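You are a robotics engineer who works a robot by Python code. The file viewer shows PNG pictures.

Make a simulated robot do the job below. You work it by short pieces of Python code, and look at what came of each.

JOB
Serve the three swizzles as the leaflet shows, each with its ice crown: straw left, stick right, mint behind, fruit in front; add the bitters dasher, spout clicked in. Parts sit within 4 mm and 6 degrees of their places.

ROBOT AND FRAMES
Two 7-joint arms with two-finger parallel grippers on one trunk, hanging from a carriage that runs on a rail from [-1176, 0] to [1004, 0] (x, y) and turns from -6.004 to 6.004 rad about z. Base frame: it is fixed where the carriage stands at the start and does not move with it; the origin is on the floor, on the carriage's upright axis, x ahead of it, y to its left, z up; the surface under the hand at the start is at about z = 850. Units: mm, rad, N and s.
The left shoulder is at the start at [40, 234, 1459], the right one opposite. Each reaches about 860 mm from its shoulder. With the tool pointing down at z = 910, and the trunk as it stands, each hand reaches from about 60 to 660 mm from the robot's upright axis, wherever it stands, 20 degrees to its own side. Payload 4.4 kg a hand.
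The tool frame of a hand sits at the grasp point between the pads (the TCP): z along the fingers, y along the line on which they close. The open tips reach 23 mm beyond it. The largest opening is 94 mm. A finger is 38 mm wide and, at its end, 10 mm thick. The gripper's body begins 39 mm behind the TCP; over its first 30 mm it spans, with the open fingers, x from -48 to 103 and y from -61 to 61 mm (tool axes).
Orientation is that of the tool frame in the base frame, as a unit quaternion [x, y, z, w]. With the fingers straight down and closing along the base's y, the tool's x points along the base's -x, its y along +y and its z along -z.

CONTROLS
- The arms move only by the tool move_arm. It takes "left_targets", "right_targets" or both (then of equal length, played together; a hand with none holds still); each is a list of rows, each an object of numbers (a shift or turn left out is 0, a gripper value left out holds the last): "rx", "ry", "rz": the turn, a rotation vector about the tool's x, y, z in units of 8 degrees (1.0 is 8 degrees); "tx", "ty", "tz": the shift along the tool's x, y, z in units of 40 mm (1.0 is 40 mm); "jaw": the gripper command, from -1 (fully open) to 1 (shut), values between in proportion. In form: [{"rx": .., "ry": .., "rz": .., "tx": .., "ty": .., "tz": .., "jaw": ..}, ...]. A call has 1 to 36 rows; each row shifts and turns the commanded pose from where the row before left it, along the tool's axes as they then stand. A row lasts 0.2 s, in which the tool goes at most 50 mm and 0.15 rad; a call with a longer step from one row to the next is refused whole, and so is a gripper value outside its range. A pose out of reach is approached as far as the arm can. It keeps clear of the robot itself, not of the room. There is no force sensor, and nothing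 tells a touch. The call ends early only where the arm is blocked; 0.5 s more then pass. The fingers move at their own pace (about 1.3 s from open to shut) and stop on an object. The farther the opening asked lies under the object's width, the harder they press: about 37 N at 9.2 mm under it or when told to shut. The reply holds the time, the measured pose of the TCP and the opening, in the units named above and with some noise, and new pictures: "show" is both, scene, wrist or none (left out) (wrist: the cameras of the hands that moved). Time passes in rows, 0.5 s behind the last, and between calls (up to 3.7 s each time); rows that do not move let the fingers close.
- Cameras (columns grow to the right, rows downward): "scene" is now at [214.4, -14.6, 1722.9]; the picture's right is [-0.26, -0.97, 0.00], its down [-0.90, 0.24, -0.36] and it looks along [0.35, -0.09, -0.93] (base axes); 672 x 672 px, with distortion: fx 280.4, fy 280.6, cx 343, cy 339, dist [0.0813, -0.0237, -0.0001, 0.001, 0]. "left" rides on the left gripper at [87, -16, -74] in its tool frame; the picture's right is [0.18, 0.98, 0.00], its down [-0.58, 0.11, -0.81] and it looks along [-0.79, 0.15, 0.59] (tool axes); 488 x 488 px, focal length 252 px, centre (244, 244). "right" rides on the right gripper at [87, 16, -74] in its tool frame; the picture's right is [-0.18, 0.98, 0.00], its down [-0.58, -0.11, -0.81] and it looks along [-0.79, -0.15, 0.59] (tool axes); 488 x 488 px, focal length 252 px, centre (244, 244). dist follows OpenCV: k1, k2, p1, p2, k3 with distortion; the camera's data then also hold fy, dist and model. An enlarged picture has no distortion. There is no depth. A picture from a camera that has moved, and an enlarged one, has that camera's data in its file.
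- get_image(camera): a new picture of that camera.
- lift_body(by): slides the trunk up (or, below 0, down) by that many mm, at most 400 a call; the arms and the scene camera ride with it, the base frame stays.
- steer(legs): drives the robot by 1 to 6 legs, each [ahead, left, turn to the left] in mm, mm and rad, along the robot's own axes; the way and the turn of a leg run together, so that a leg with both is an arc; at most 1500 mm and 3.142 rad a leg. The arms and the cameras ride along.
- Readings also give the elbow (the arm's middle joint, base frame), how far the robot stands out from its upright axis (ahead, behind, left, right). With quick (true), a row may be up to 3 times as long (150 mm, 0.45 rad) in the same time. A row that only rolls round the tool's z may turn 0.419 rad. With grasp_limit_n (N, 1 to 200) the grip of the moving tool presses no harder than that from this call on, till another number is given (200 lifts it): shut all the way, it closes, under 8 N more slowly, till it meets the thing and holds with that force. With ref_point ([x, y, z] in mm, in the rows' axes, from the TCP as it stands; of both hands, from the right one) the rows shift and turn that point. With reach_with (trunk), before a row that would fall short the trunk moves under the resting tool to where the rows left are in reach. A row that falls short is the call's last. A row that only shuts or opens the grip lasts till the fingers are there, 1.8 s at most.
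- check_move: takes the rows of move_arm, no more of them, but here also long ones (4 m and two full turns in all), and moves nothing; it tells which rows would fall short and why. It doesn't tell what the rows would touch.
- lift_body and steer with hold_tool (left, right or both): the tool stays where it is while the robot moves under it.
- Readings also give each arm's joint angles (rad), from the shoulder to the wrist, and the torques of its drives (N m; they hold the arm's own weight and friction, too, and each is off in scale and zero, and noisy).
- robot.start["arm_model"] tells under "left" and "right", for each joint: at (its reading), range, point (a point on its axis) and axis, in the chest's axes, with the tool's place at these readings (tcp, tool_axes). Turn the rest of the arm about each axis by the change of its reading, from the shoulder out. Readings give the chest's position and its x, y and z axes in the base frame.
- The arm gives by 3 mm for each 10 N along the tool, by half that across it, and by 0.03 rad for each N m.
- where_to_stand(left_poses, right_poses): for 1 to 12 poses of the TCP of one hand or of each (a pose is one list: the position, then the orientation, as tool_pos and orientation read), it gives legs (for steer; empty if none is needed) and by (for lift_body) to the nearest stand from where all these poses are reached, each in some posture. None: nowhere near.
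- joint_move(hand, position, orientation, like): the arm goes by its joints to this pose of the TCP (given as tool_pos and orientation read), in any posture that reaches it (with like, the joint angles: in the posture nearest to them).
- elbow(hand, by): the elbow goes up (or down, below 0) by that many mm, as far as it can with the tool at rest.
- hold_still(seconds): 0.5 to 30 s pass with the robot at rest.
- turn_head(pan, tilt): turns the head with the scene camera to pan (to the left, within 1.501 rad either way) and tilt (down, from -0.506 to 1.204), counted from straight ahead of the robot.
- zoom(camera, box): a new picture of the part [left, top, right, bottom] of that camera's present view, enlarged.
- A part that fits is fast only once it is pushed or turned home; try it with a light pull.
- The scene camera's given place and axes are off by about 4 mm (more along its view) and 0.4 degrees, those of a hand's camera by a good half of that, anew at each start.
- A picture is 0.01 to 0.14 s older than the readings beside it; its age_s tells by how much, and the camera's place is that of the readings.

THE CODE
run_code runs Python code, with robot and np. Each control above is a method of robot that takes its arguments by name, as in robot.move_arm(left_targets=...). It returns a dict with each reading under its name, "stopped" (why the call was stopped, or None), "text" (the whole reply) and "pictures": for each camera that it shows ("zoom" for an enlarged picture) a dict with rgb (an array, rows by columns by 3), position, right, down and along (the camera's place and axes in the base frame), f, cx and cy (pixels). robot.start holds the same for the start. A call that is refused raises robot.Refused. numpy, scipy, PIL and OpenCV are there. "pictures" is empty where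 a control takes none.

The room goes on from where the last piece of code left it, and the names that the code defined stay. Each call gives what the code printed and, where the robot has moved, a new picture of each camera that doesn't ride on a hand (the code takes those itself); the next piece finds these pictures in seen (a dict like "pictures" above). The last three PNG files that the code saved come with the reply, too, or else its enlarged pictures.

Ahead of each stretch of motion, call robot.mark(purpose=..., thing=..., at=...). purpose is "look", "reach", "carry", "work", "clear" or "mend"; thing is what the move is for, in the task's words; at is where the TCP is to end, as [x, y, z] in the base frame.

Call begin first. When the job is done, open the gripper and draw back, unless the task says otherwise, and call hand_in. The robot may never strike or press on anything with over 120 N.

Request:
begin()

```text
The code runs in /workdir/runs/start0.
clock: 0.0
left_tool_pos: [577.8, 274.4, 1250.5]
left_orientation: [0.0, 1.0, 0.0, 0.0]
left_opening: 94.1
left_joint angles: [0.976, 0.618, -0.74, 1.566, 1.049, -1.97, 0.635]
left_joint torques: [19.0, 2.98, 7.04, 4.3, 0.01, 0.0, 0.02]
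left_elbow: [316.9, 430.1, 1300.8]
right_tool_pos: [574.2, -261.1, 1154.5]
right_orientation: [0.0, 1.0, 0.001, 0.0]
right_opening: 94.0
right_joint angles: [0.679, 0.375, -0.401, 1.513, 0.595, -2.009, 0.387]
right_joint torques: [19.72, 6.93, 6.0, 4.47, 0.18, -0.48, 0.28]
right_elbow: [286.2, -358.8, 1202.2]
trunk travel left (down, up): [-596.0, 174.0]
robot x, y, heading: [2.8, 1.3, -0.003]
stands out: [633.0, 94.0, 519.0, 437.0]
chest position: [0.2, 1.3, 1458.9]
chest axes: [[1.0, 0.0, 0.0], [0.0, 1.0, 0.0], [0.0, 0.0, 1.0]]
head pan, tilt: [-0.262, 1.201]
at 0 s; pictures: scene
```

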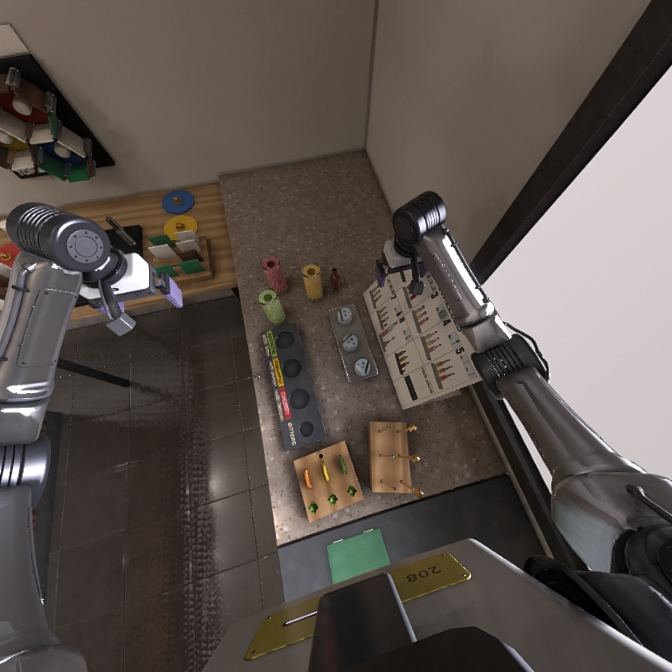

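```python
import numpy as np
from PIL import Image
print(robot.start.keys())
print(robot.start['arm_model'])
p=robot.start['pictures']['scene']; print({k:v for k,v in p.items() if k!='rgb'})
r=robot.zoom(camera='scene',box=[350,255,510,415]); print(r['text']); print({k:(v if k!='rgb' else v.shape) for k,v in r['pictures']['zoom'].items()})
r=robot.zoom(camera='scene',box=[240,240,400,400])
r=robot.zoom(camera='scene',box=[270,380,430,540])
```

```text
dict_keys(['stopped', 'text', 'clock', 'left_tool_pos', 'left_orientation', 'left_opening', 'left_joint angles', 'left_joint torques', 'left_elbow', 'right_tool_pos', 'right_orientation', 'right_opening', 'right_joint angles', 'right_joint torques', 'right_elbow', 'trunk travel left (down, up)', 'robot x, y, heading', 'stands out', 'chest position', 'chest axes', 'head pan, tilt', 'pictures', 'arm_model'])
{'left': {'at': [0.97512, 0.61732, -0.74089, 1.56469, 1.04807, -1.97013, 0.63547], 'range': [[-1.15192, 2.96706], [-0.40143, 2.56563], [-2.56563, 2.56563], [0.03491, 2.51327], [-2.86234, 2.86234], [-2.00713, 2.00713], [-3.00197, 3.00197]], 'point': [[40.0, 161.4, 0.0], [40.0, 234.3, 0.0], [115.8, 299.4, -51.4], [315.8, 433.9, -159.1], [414.0, 395.2, -133.0], [578.2, 274.1, -46.9], [578.2, 274.1, -101.9]], 'axis': [[0.0, -1.0, 0.0], [0.5611, 0.0, 0.8277], [-0.6749, -0.5789, 0.4576], [-0.0252, -0.6017, -0.7983], [-0.7415, 0.5468, -0.3888], [-0.5935, -0.8048, 0.0], [0.0, 0.0, 1.0]], 'slides': [False, False, False, False, False, False, False], 'tcp': [578.2, 274.1, -208.9], 'tool_axes': [[-1.0, 0.0, 0.0], [0.0, 1.0, 0.0], [0.0, 0.0, -1.0]]}, 'right': {'at': [0.67946, 0.37577, -0.40177, 1.51372, 0.59551, -2.0094, 0.38746], 'range': [[-1.15192, 2.96706], [-0.40143, 2.56563], [-2.56563, 2.56563], [0.03491, 2.51327], [-2.86234,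 2.86234], [-2.00713, 2.00713], [-3.00197, 3.00197]], 'point': [[40.0, -161.4, 0.0], [40.0, -234.4, 0.0], [105.7, -275.6, -81.3], [284.1, -360.4, -256.4], [388.2, -336.8, -235.6], [573.7, -261.1, -141.6], [573.8, -261.1, -196.6]], 'axis': [[0.0, -1.0, 0.0], [-0.7779, 0.0, -0.6283], [0.5845, -0.3669, -0.7237], [0.092, -0.8562, 0.5084], [0.8382, 0.3423, 0.4246], [0.3777, -0.9259, 0.0007], [0.0002, -0.0007, -1.0]], 'slides': [False, False, False, False, False, False, False], 'tcp': [573.8, -261.2, -303.6], 'tool_axes': [[-1.0, 0.0002, -0.0002], [0.0002, 1.0, -0.0007], [0.0002, -0.0007, -1.0]]}}
{'position': array([ 214.4,  -14.6, 1722.9]), 'right': array([-0.2585, -0.966 ,  0.    ]), 'down': array([-0.9004,  0.2409, -0.3624]), 'along': array([ 0.35  , -0.0937, -0.932 ]), 'f': 280.4, 'cx': 343.0, 'cy': 339.0, 'fy': 280.6, 'dist': array([ 0.0813, -0.0237, -0.0001,  0.001 ,  0.    ]), 'model': 'radial', 'age_s': 0.042}
4.23 times; it has an f, cx and cy of its own
{'position': array([ 214.4,  -14.6, 1722.9]), 'right': array([-0.2585, -0.966 ,  0.    ]), 'down': array([-0.9004,  0.2409, -0.3624]), 'along': array([ 0.35  , -0.0937, -0.932 ]), 'f': 1186.2, 'cx': -22.7, 'cy': 352.5, 'age_s': 0.042, 'rgb': (672, 672, 3)}
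at 0 s; pictures: 002_zoom.png, 003_zoom.png, 004_zoom.png
```

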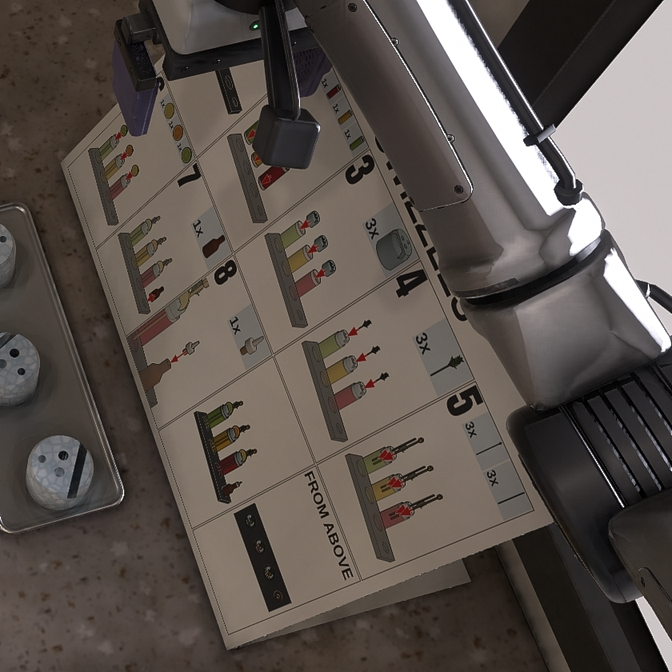

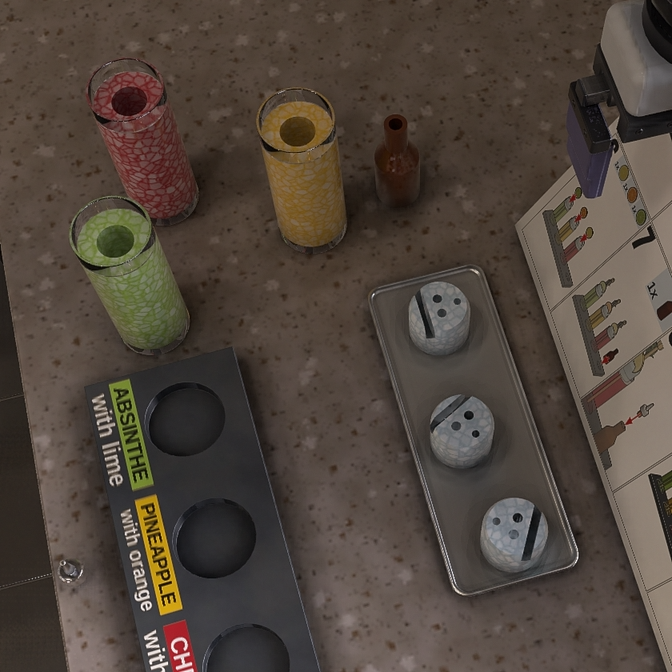

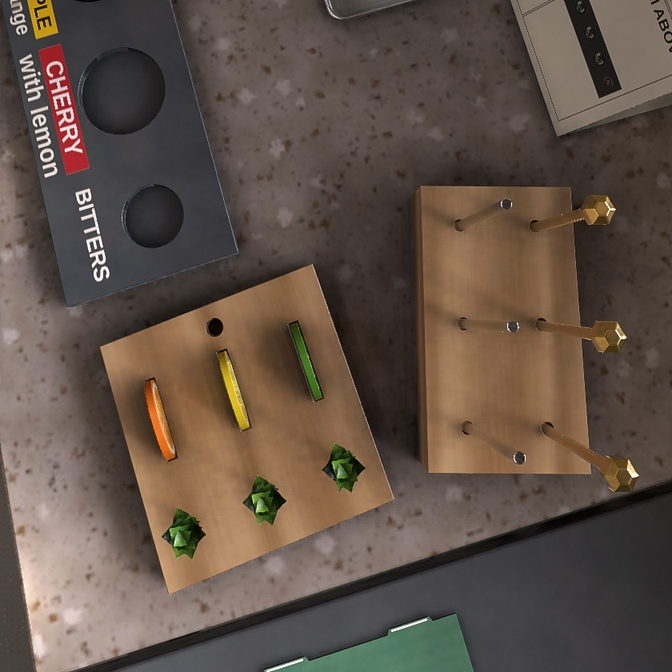

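```python
def save(p,name,scale=1):
    im=Image.fromarray(p['rgb'])
    if scale!=1: im=im.resize((int(im.width*scale),int(im.height*scale)),Image.LANCZOS)
    im.save(name)
PL=robot.get_image(camera='left')['pictures']['left']
PR=robot.get_image(camera='right')['pictures']['right']
save(PL,'l.png',1.5);save(PR,'r.png',1.5)
z=robot.zoom(camera='scene',box=[235,350,295,410])['pictures']['zoom']; save(z,'z.png')
print({k:v for k,v in PR.items() if k!='rgb'})
```

```text
{'position': array([ 486.9, -246.5, 1229.5]), 'right': array([ 1.845e-01,  9.829e-01, -1.000e-04]), 'down': array([ 0.5817, -0.109 ,  0.8061]), 'along': array([ 0.7922, -0.1488, -0.5919]), 'f': 251.5, 'cx': 244.0, 'cy': 244.0, 'age_s': 0.032}
at 0 s; pictures: l.png, r.png, z.png
```

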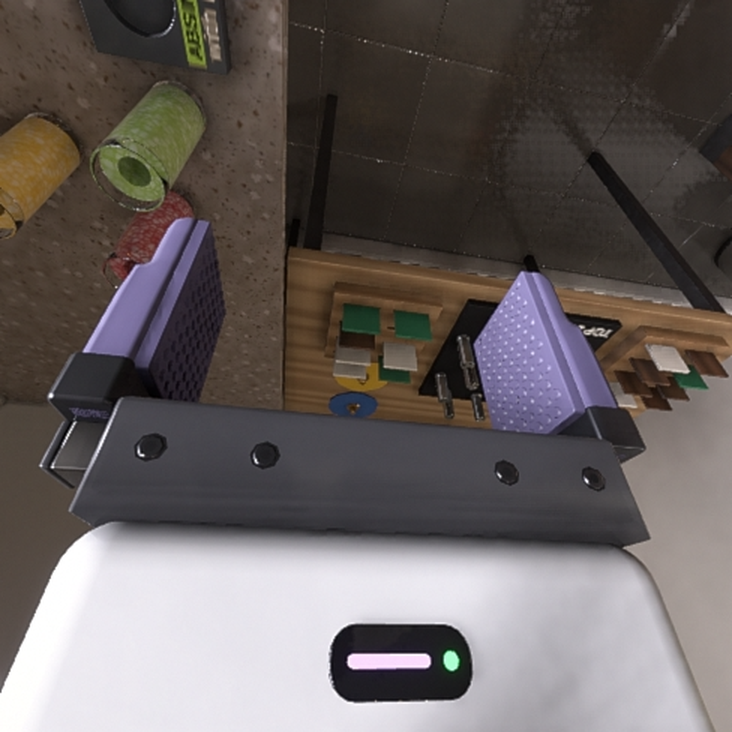

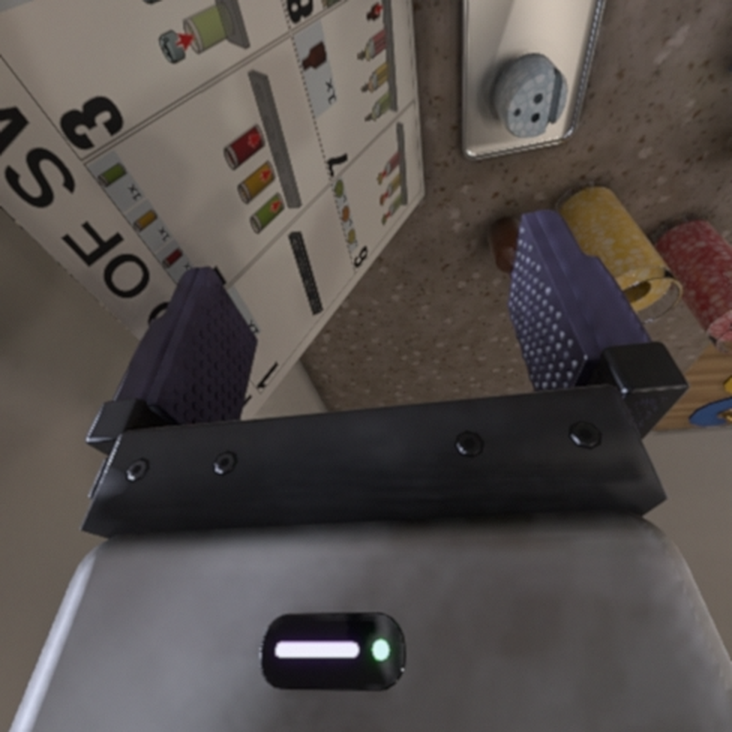

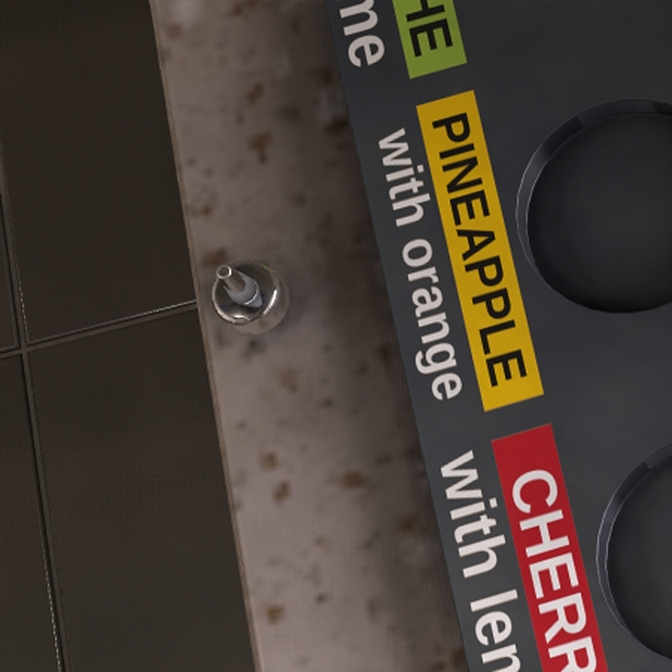

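```python
import cv2
def ray(p,u,v):
    if 'dist' in p:
        K=np.array([[p['f'],0,p['cx']],[0,p.get('fy',p['f']),p['cy']],[0,0,1]])
        x,y=cv2.undistortPoints(np.array([[[u,v]]],float),K,np.array(p['dist']))[0,0]
    else:
        x,y=(u-p['cx'])/p['f'],(v-p['cy'])/p['f']
    d=p['along']+x*p['right']+y*p['down']
    return np.array(p['position'],float),d/np.linalg.norm(d)
def atz(p,u,v,z):
    o,d=ray(p,u,v); return o+d*(z-o[2])/d[2]
def proj(p,X):
    X=np.atleast_2d(np.array(X,float))-p['position']
    x=X@p['right']/(X@p['along']); y=X@p['down']/(X@p['along'])
    if 'dist' in p:
        k1,k2,p1,p2,k3=p['dist']; r2=x*x+y*y; k=1+k1*r2+k2*r2**2+k3*r2**3
        x,y=x*k+2*p1*x*y+p2*(r2+2*x*x), y*k+p1*(r2+2*y*y)+2*p2*x*y
    return np.stack([p['f']*x+p['cx'],p.get('fy',p['f'])*y+p['cy']],1)
def tri(*obs):
    A=np.zeros((3,3));b=np.zeros(3);rs=[]
    for p,u,v in obs:
        o,d=ray(p,u,v);M=np.eye(3)-np.outer(d,d);A+=M;b+=M@o;rs.append((o,M))
    X=np.linalg.solve(A,b)
    return X,[round(float(np.linalg.norm(M@(X-o))),1) for o,M in rs]
def zm(cam,cx,cy,w):
    return robot.zoom(camera=cam,box=[cx-w/2,cy-w/2,cx+w/2,cy+w/2])['pictures']['zoom']
for i,(cx,cy) in enumerate([(395,305),(420,365),(435,330)]):
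    z=zm('scene',cx,cy,80 if i<2 else 80)
    im=Image.fromarray(z['rgb']).rotate(110,resample=Image.BICUBIC,expand=True); im=im.resize((int(im.width*1.3),int(im.height*1.3)),Image.LANCZOS)
    im=im.point(lambda v:min(255,int(v*1.6)))
    im.save(f'leaf{i}.png')
```

```text
at 0 s; pictures: leaf0.png, leaf1.png, leaf2.png
```

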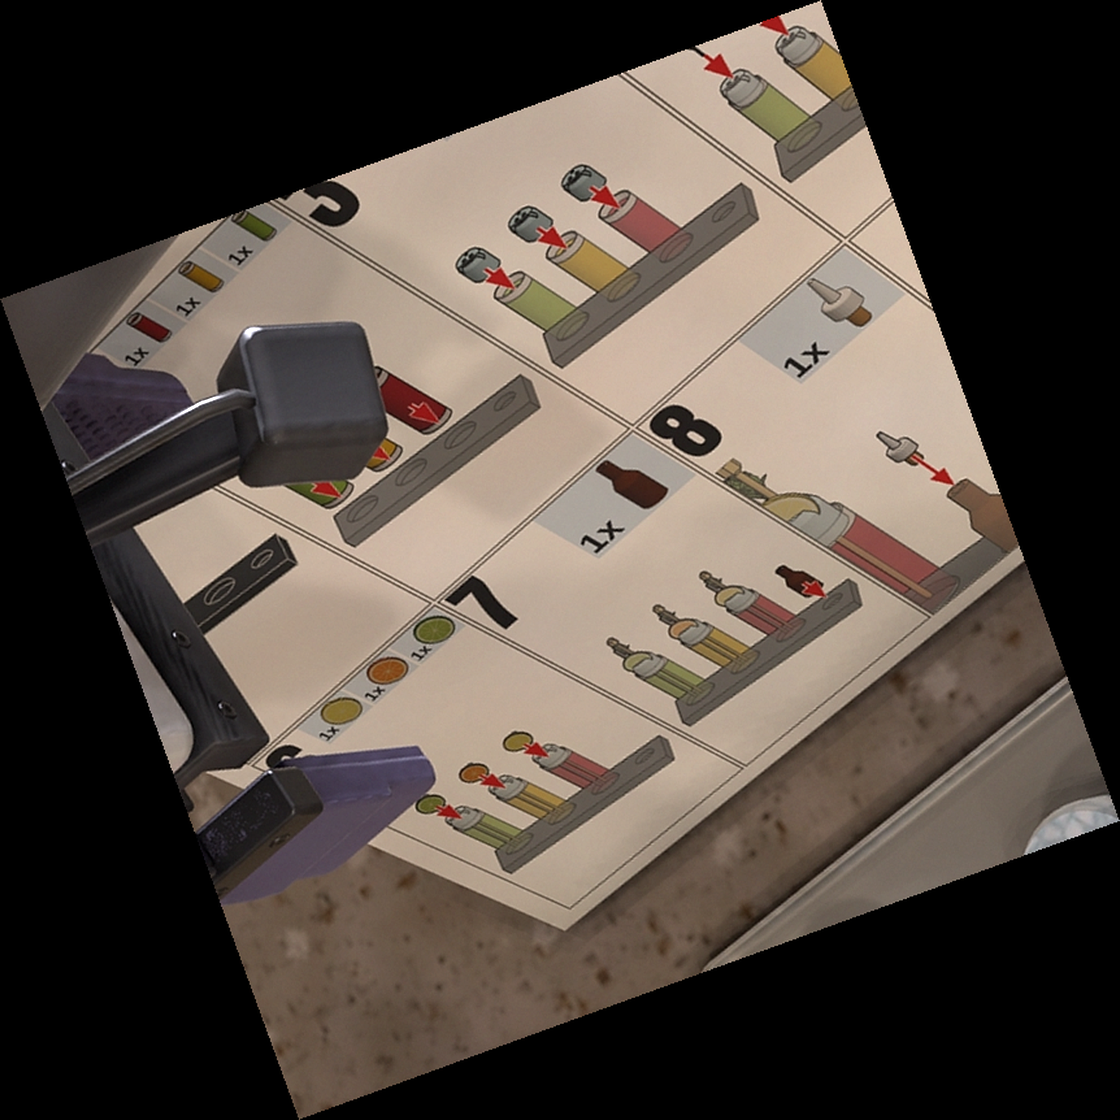

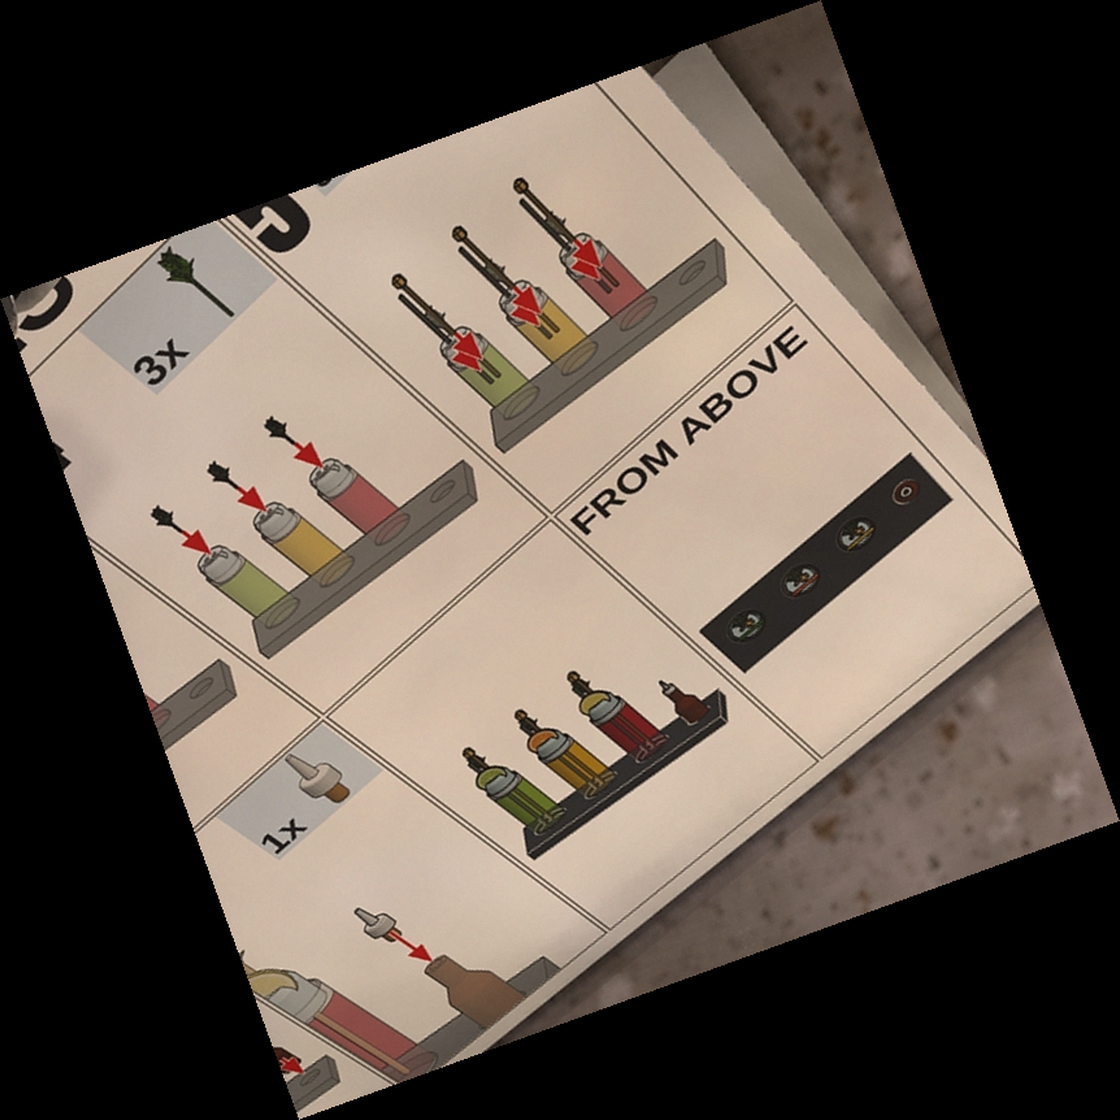

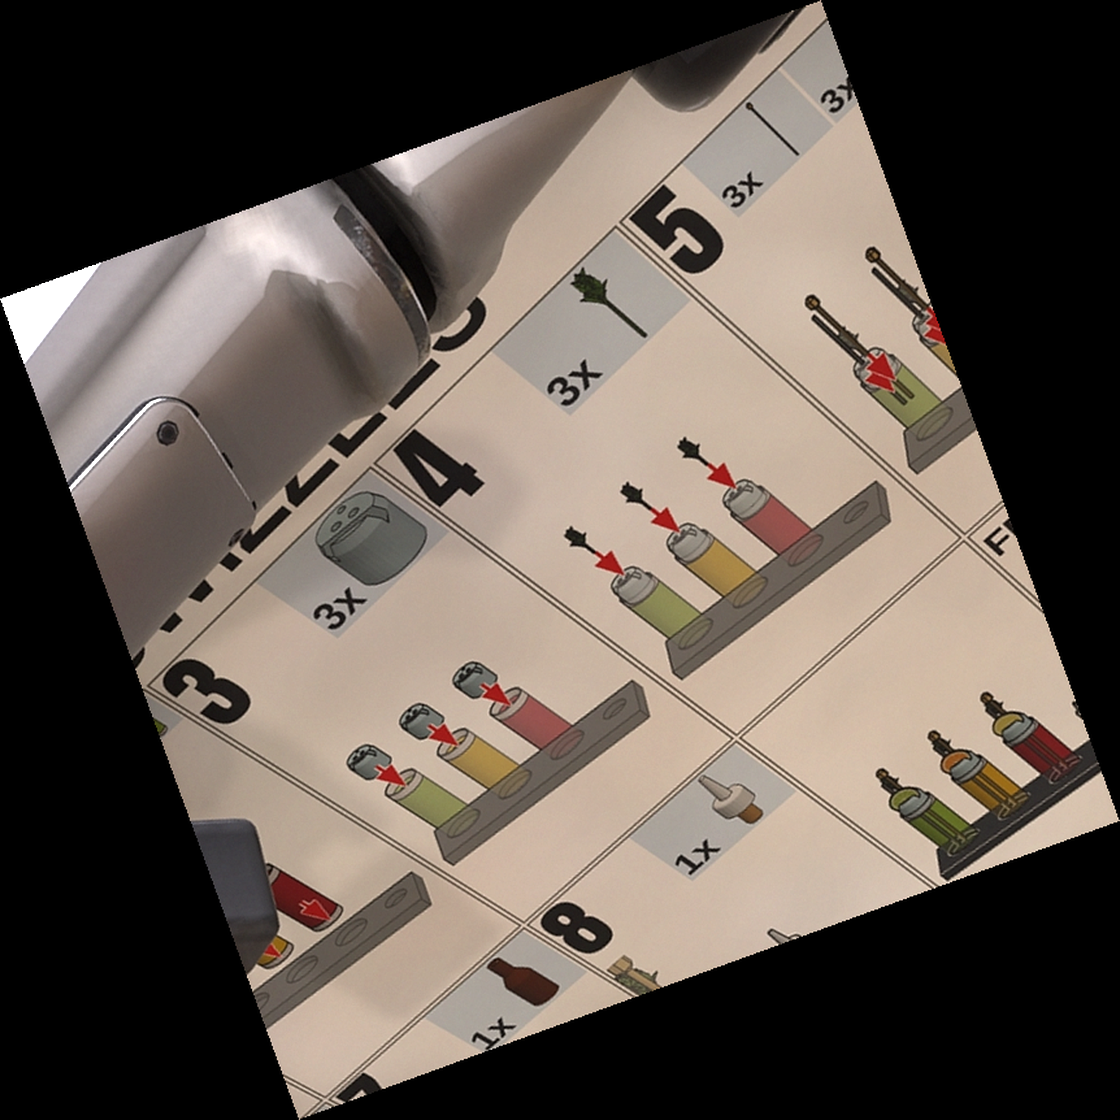

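```python
S0=robot.get_image(camera='scene')['pictures']['scene']
for n,(u,v) in dict(edge1=(220,177),edge2=(277,545),back1=(366,150),back2=(505,470),spout=(256,376),green=(276,320),red=(279,289),yel=(314,295),bot=(335,286),w1=(284,339),w2=(291,368),w3=(299,398),w4=(306,429),c1=(344,316),c2=(350,342),c3=(362,367),leafA=(363,293),leafB=(404,409),rack=(391,457),fr=(328,480)).items():
    print(n,atz(S0,u,v,850).round(0))
# take a mosaic of 6x zooms
Z0={}
def up(z,name,box=None,scale=2,gain=1.0,rot=0):
    im=Image.fromarray(z['rgb'])
    if box: im=im.crop(box)
    im=im.resize((int(im.width*scale),int(im.height*scale)),Image.BICUBIC)
    if gain!=1: im=im.point(lambda v:min(255,int(v*gain)))
    if rot: im=im.rotate(rot,resample=Image.BICUBIC,expand=True)
    im.save(name)
Z0['crowns']=zm('scene',353,341,80); up(Z0['crowns'],'a.png',scale=1.5,gain=1.4)
z=zm('scene',412,388,34); up(z,'b.png',scale=1.3,gain=1.6,rot=75)
z=zm('scene',402,362,34); up(z,'c.png',scale=1.3,gain=1.6,rot=75)
```

```text
edge1 [1366.  203.  850.]
edge2 [ 47. 203. 850.]
back1 [1367. -426.  850.]
back2 [  55. -432.  850.]
spout [492. 195. 850.]
green [669. 101. 850.]
red [786.  69. 850.]
yel [730. -46. 850.]
bot [ 747. -127.  850.]
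w1 [593.  87. 850.]
w2 [489.  84. 850.]
w3 [389.  79. 850.]
w4 [296.  77. 850.]
c1 [ 623. -128.  850.]
c2 [ 526. -122.  850.]
c3 [ 433. -136.  850.]
leafA [ 693. -216.  850.]
leafB [ 276. -222.  850.]
rack [ 161. -141.  850.]
fr [151.  45. 850.]
at 0 s; pictures: a.png, b.png, c.png
```

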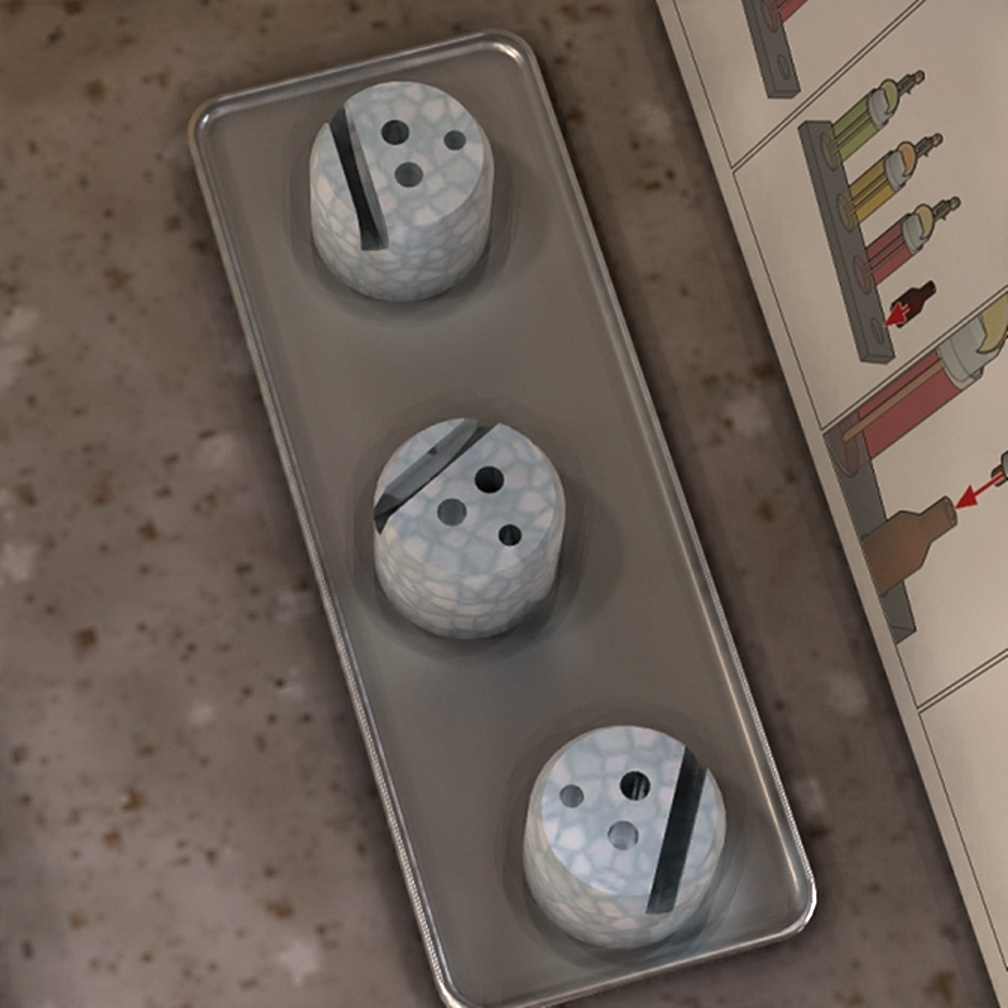

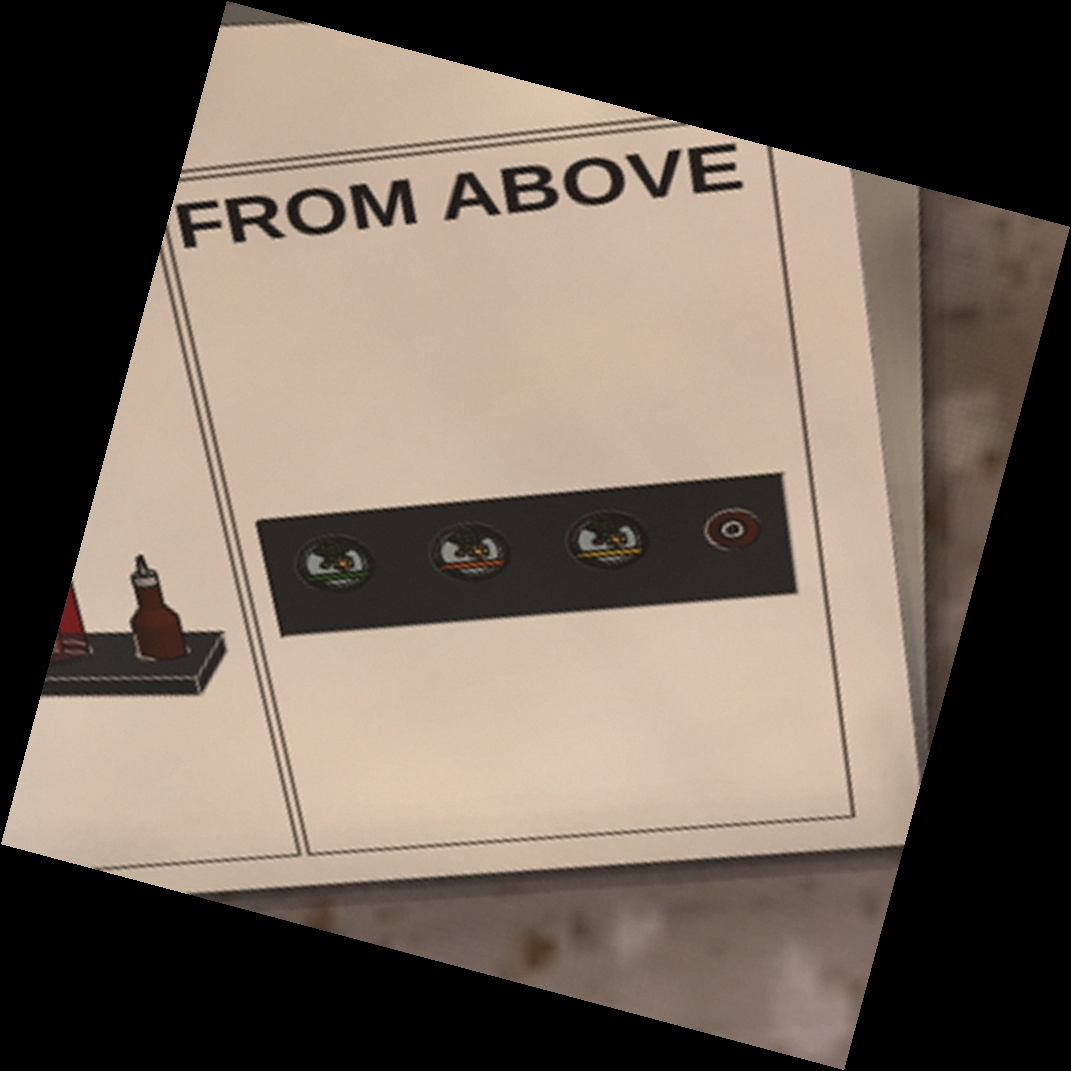

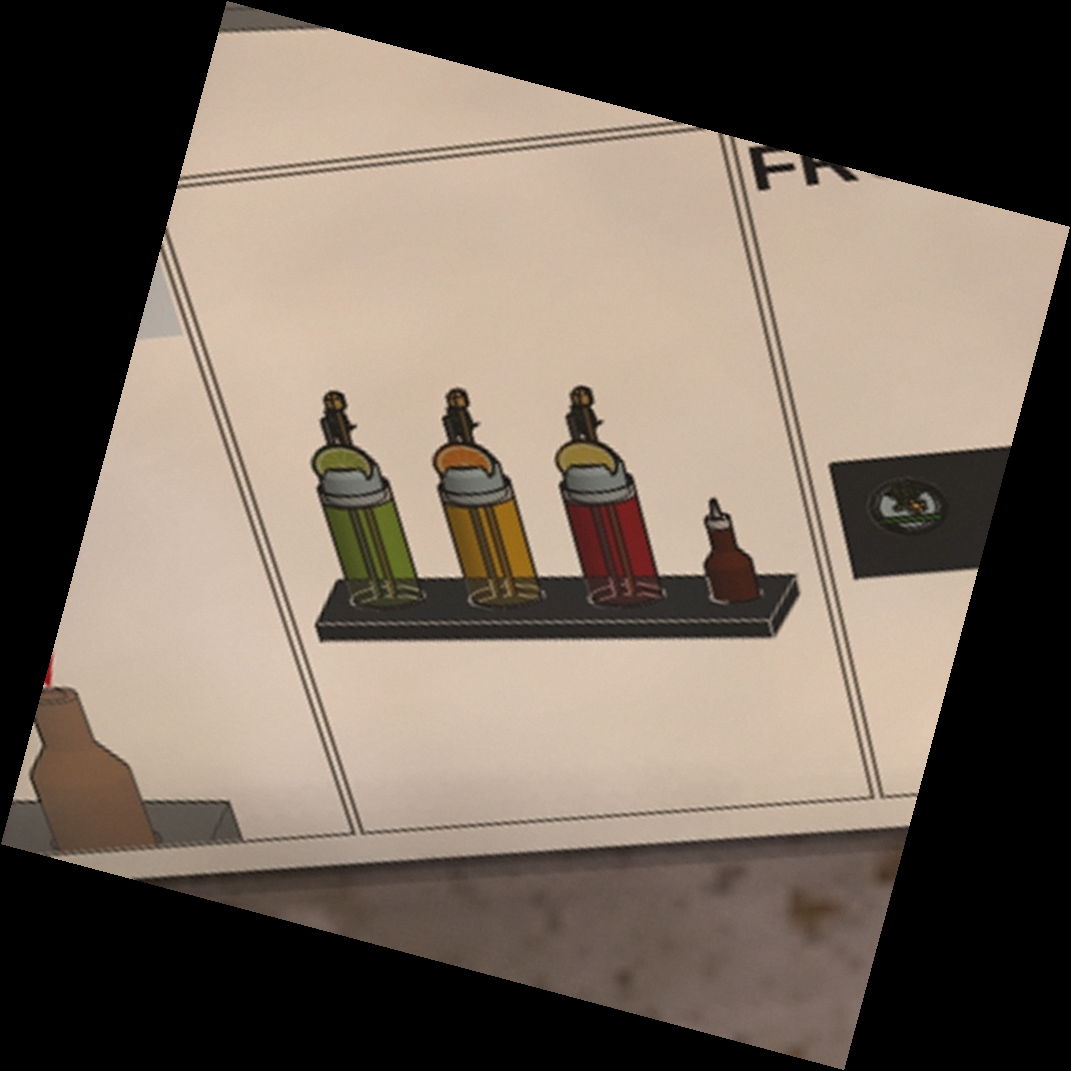

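```python
Z0['glasses']=zm('scene',298,292,100)
Z0['board1']=zm('scene',290,360,100)
Z0['board2']=zm('scene',300,415,100)
Z0['fruit']=zm('scene',328,481,90)
Z0['rack']=zm('scene',396,459,90)
up(Z0['glasses'],'a.png',scale=1.5,gain=1.4)
up(Z0['fruit'],'b.png',scale=1.5,gain=1.2)
up(Z0['rack'],'c.png',scale=1.5,gain=1.2)
```

```text
at 0 s; pictures: a.png, b.png, c.png
```

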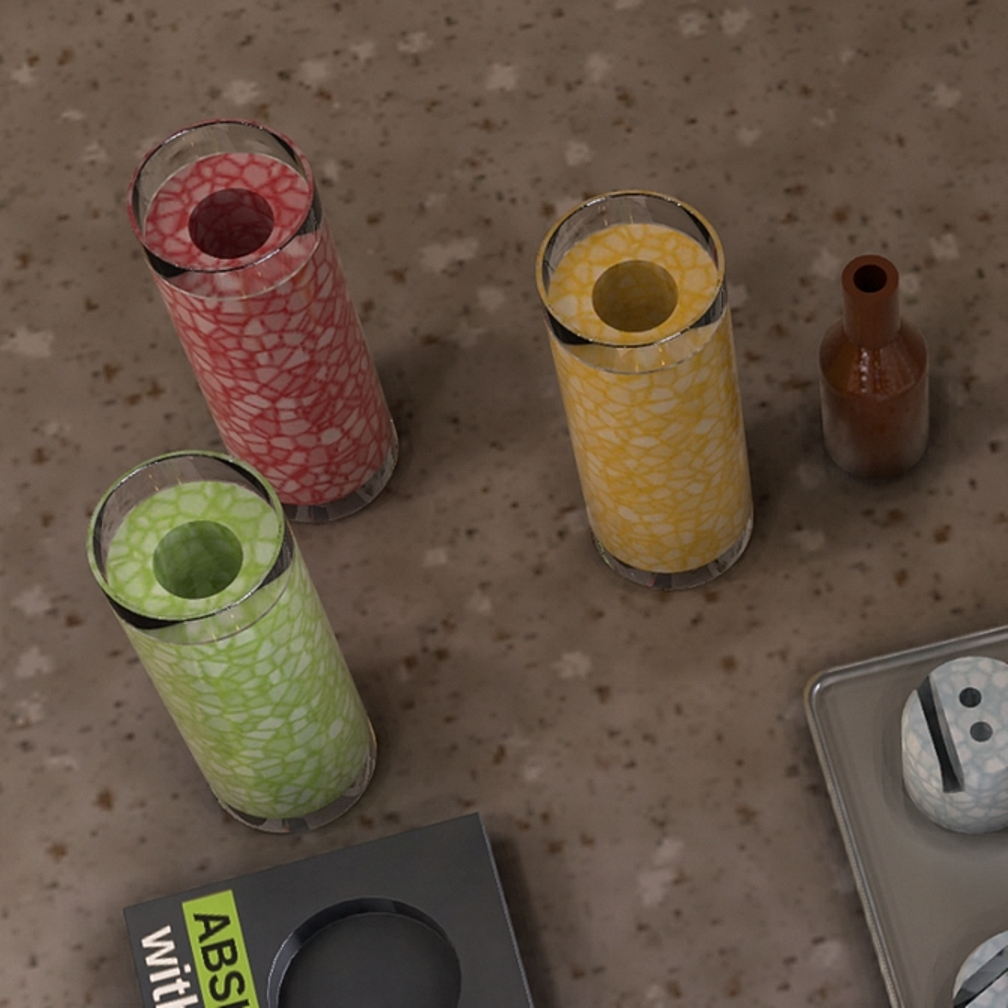

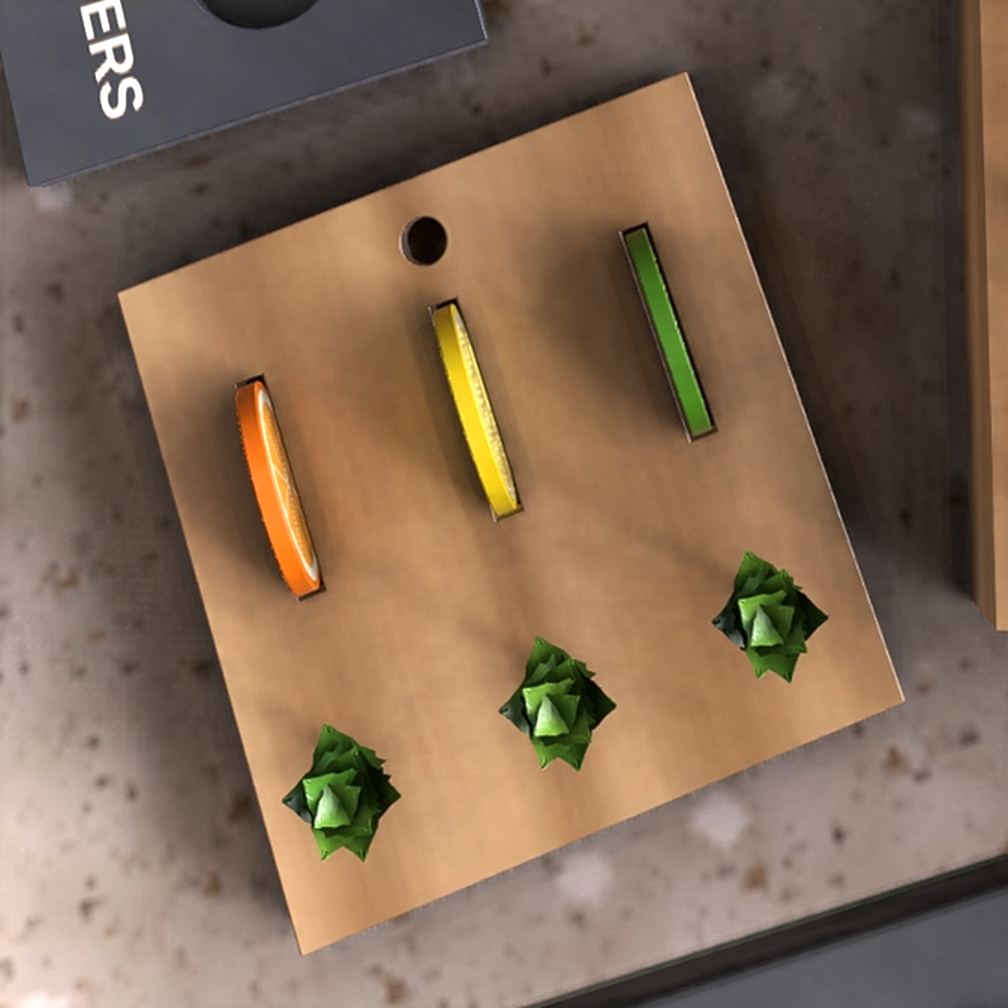

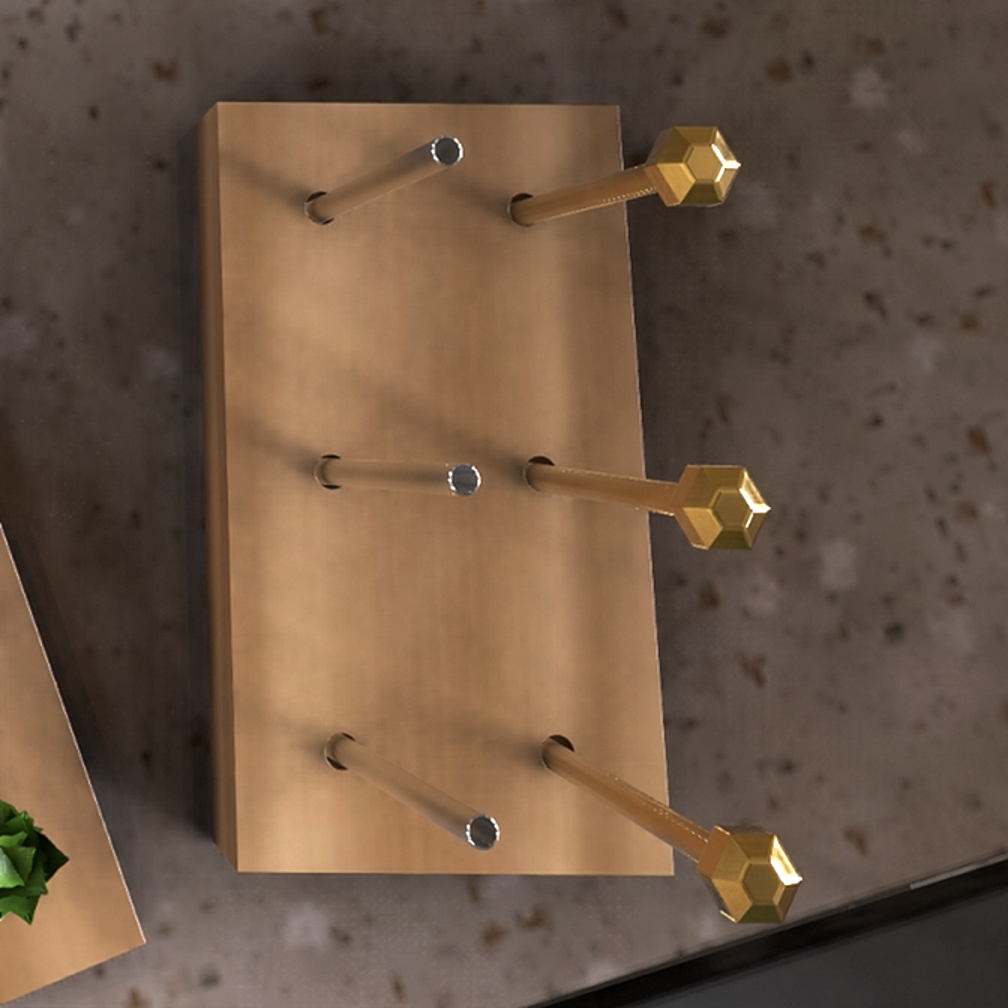

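```python
Z0['L1']=robot.zoom(camera='left',box=[0,0,200,200])['pictures']['zoom']
Z0['R1']=robot.zoom(camera='right',box=[290,0,410,120])['pictures']['zoom']
Z0['R2']=robot.zoom(camera='right',box=[318,90,488,260])['pictures']['zoom']
print(Z0['L1']['rgb'].shape)
up(Z0['L1'],'a.png',scale=2,gain=1.2)
up(Z0['R1'],'b.png',scale=2,gain=1.2)
up(Z0['R2'],'c.png',scale=2,gain=1.2)
```

```text
(488, 488, 3)
at 0 s; pictures: a.png, b.png, c.png
```

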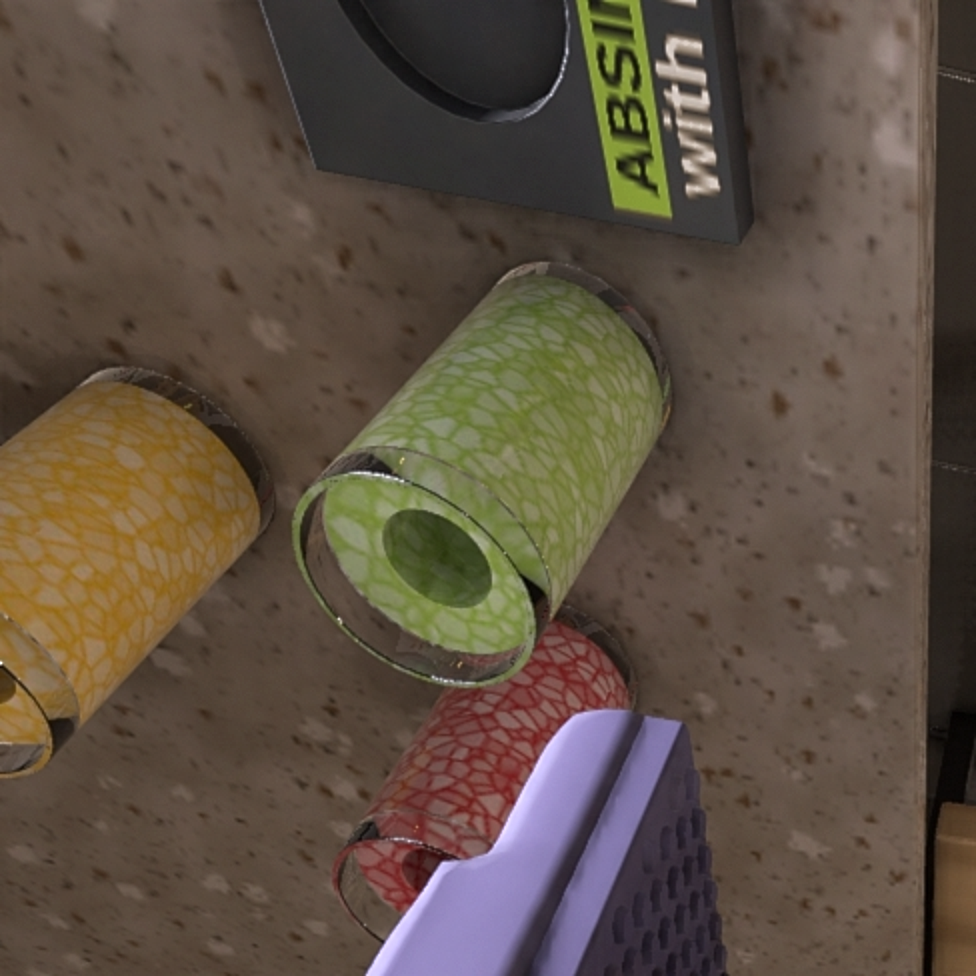

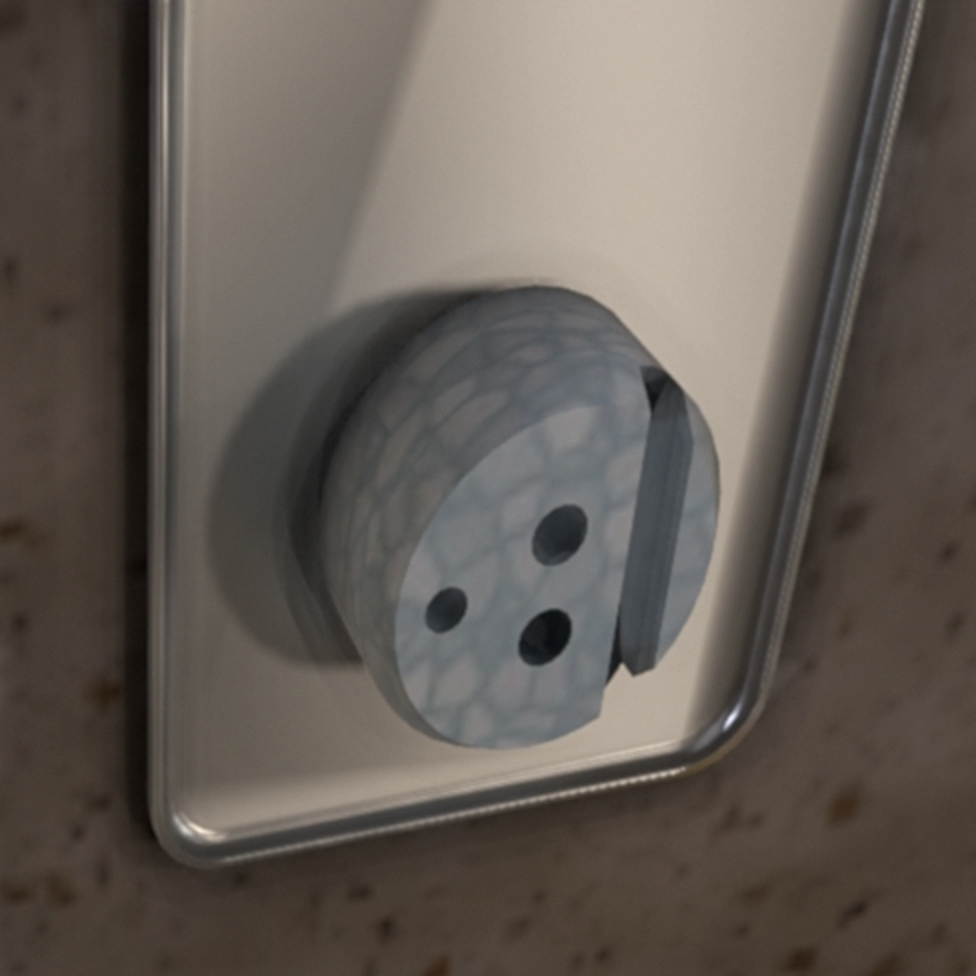

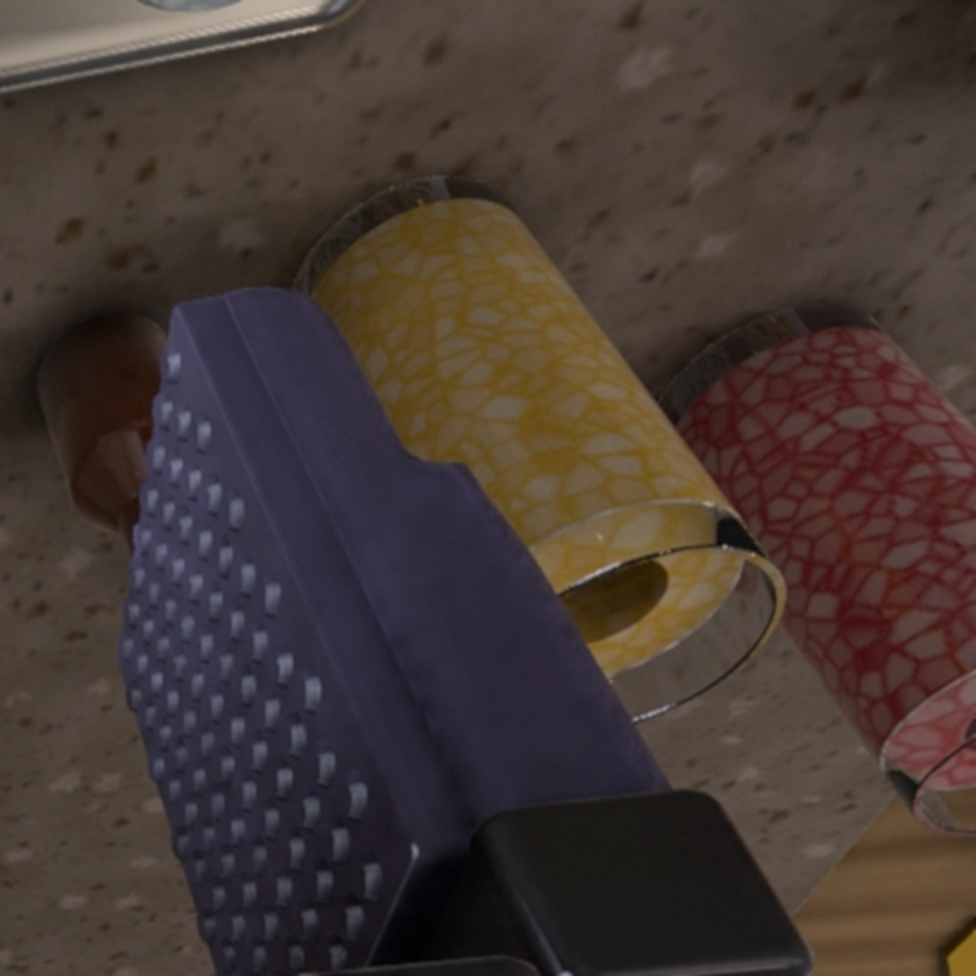

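```python
def O(z,u,v,s,box=(0,0)): return (z,(u+.5)/s-.5+box[0],(v+.5)/s-.5+box[1])
g,L1,R1,R2,cr=Z0['glasses'],Z0['L1'],Z0['R1'],Z0['R2'],Z0['crowns']
np.set_printoptions(precision=1,suppress=True,linewidth=150)
print('green ice',tri(O(g,198,560,1.5),O(L1,437,558,2)))
print('board c',tri(O(g,479,814,1.5),O(L1,315,168,2)),tri(O(g,124,909,1.5),O(L1,739,244,2)))
print('label',tri(O(g,183,901,1.5),O(L1,672,218,2)),tri(O(g,232,890,1.5),O(L1,613,209,2)))
for a,b in [((395,132),(545,637)),((408,174),(559,534)),((455,140),(446,609))]:
    print('crown hole',tri(O(cr,*a,1.5),O(R1,*b,2)))
print('speck',tri(O(g,435,555,1.5),O(L1,268,333,2)))
from scipy.optimize import least_squares
def circ(obs,x0,fixz=None,fixr=None):
    # obs: list of (pic,u,v) on a horizontal circle
    def f(x):
        z=x[2] if fixz is None else fixz; r=x[3] if fixr is None else fixr
        return [np.linalg.norm(atz(p,u,v,z)[:2]-x[:2])-r for p,u,v in obs]+[1e-6*(x[2]-x0[2]),1e-6*(x[3]-x0[3])]
    s=least_squares(f,x0); x=s.x.copy()
    if fixz is not None:x[2]=fixz
    if fixr is not None:x[3]=fixr
    return x,float(np.abs(s.fun).max().round(2))
gr=[O(g,*q,1.5) for q in [(87,545),(190,450),(289,530),(180,622),(115,480),(260,474)]]
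gl=[O(L1,*q,2) for q in [(292,535),(360,470),(543,625),(465,688),(340,628),(450,503)]]
print('green rim',circ(gr+gl,[670,100,990,30]))
def ortho(p,x0,x1,y0,y1,z,res=1.0):
    xs=np.arange(x1,x0,-res);ys=np.arange(y1,y0,-res)
    X,Y=np.meshgrid(xs,ys,indexing='ij')
    uv=proj(p,np.stack([X.ravel(),Y.ravel(),np.full(X.size,z)],1)).astype(np.float32).reshape(X.shape+(2,))
    return cv2.remap(p['rgb'],uv[...,0],uv[...,1],cv2.INTER_CUBIC)
a=np.hstack([ortho(p,600,900,-200,220,850,0.8) for p in (g,L1)]);b=np.hstack([ortho(p,600,900,-200,220,850,0.8) for p in (R1,R2)])
Image.fromarray(np.vstack([a,b])).save('a.png')
```

```text
green ice (array([681.7,  92.6, 992.5]), [8.3, 8.3])
board c (array([637.9,  34.5, 876.2]), [9.4, 9.4]) (array([635.2, 151.8, 874.1]), [9.4, 9.4])
label (array([632.5, 132.9, 874.5]), [9.0, 9.0]) (array([632.4, 116.7, 875.7]), [9.6, 9.6])
crown hole (array([ 638.5, -130.5,  867.4]), [6.4, 6.4])
crown hole (array([ 625.4, -130.5,  866.1]), [5.9, 5.9])
crown hole (array([ 632.8, -145.7,  865. ]), [6.1, 6.1])
speck (array([678.4,  29.9, 936.3]), [9.8, 9.8])
green rim (array([ 681. ,   91.4, 1009.9,   27.9]), 11.09)
at 0 s; pictures: a.png
```

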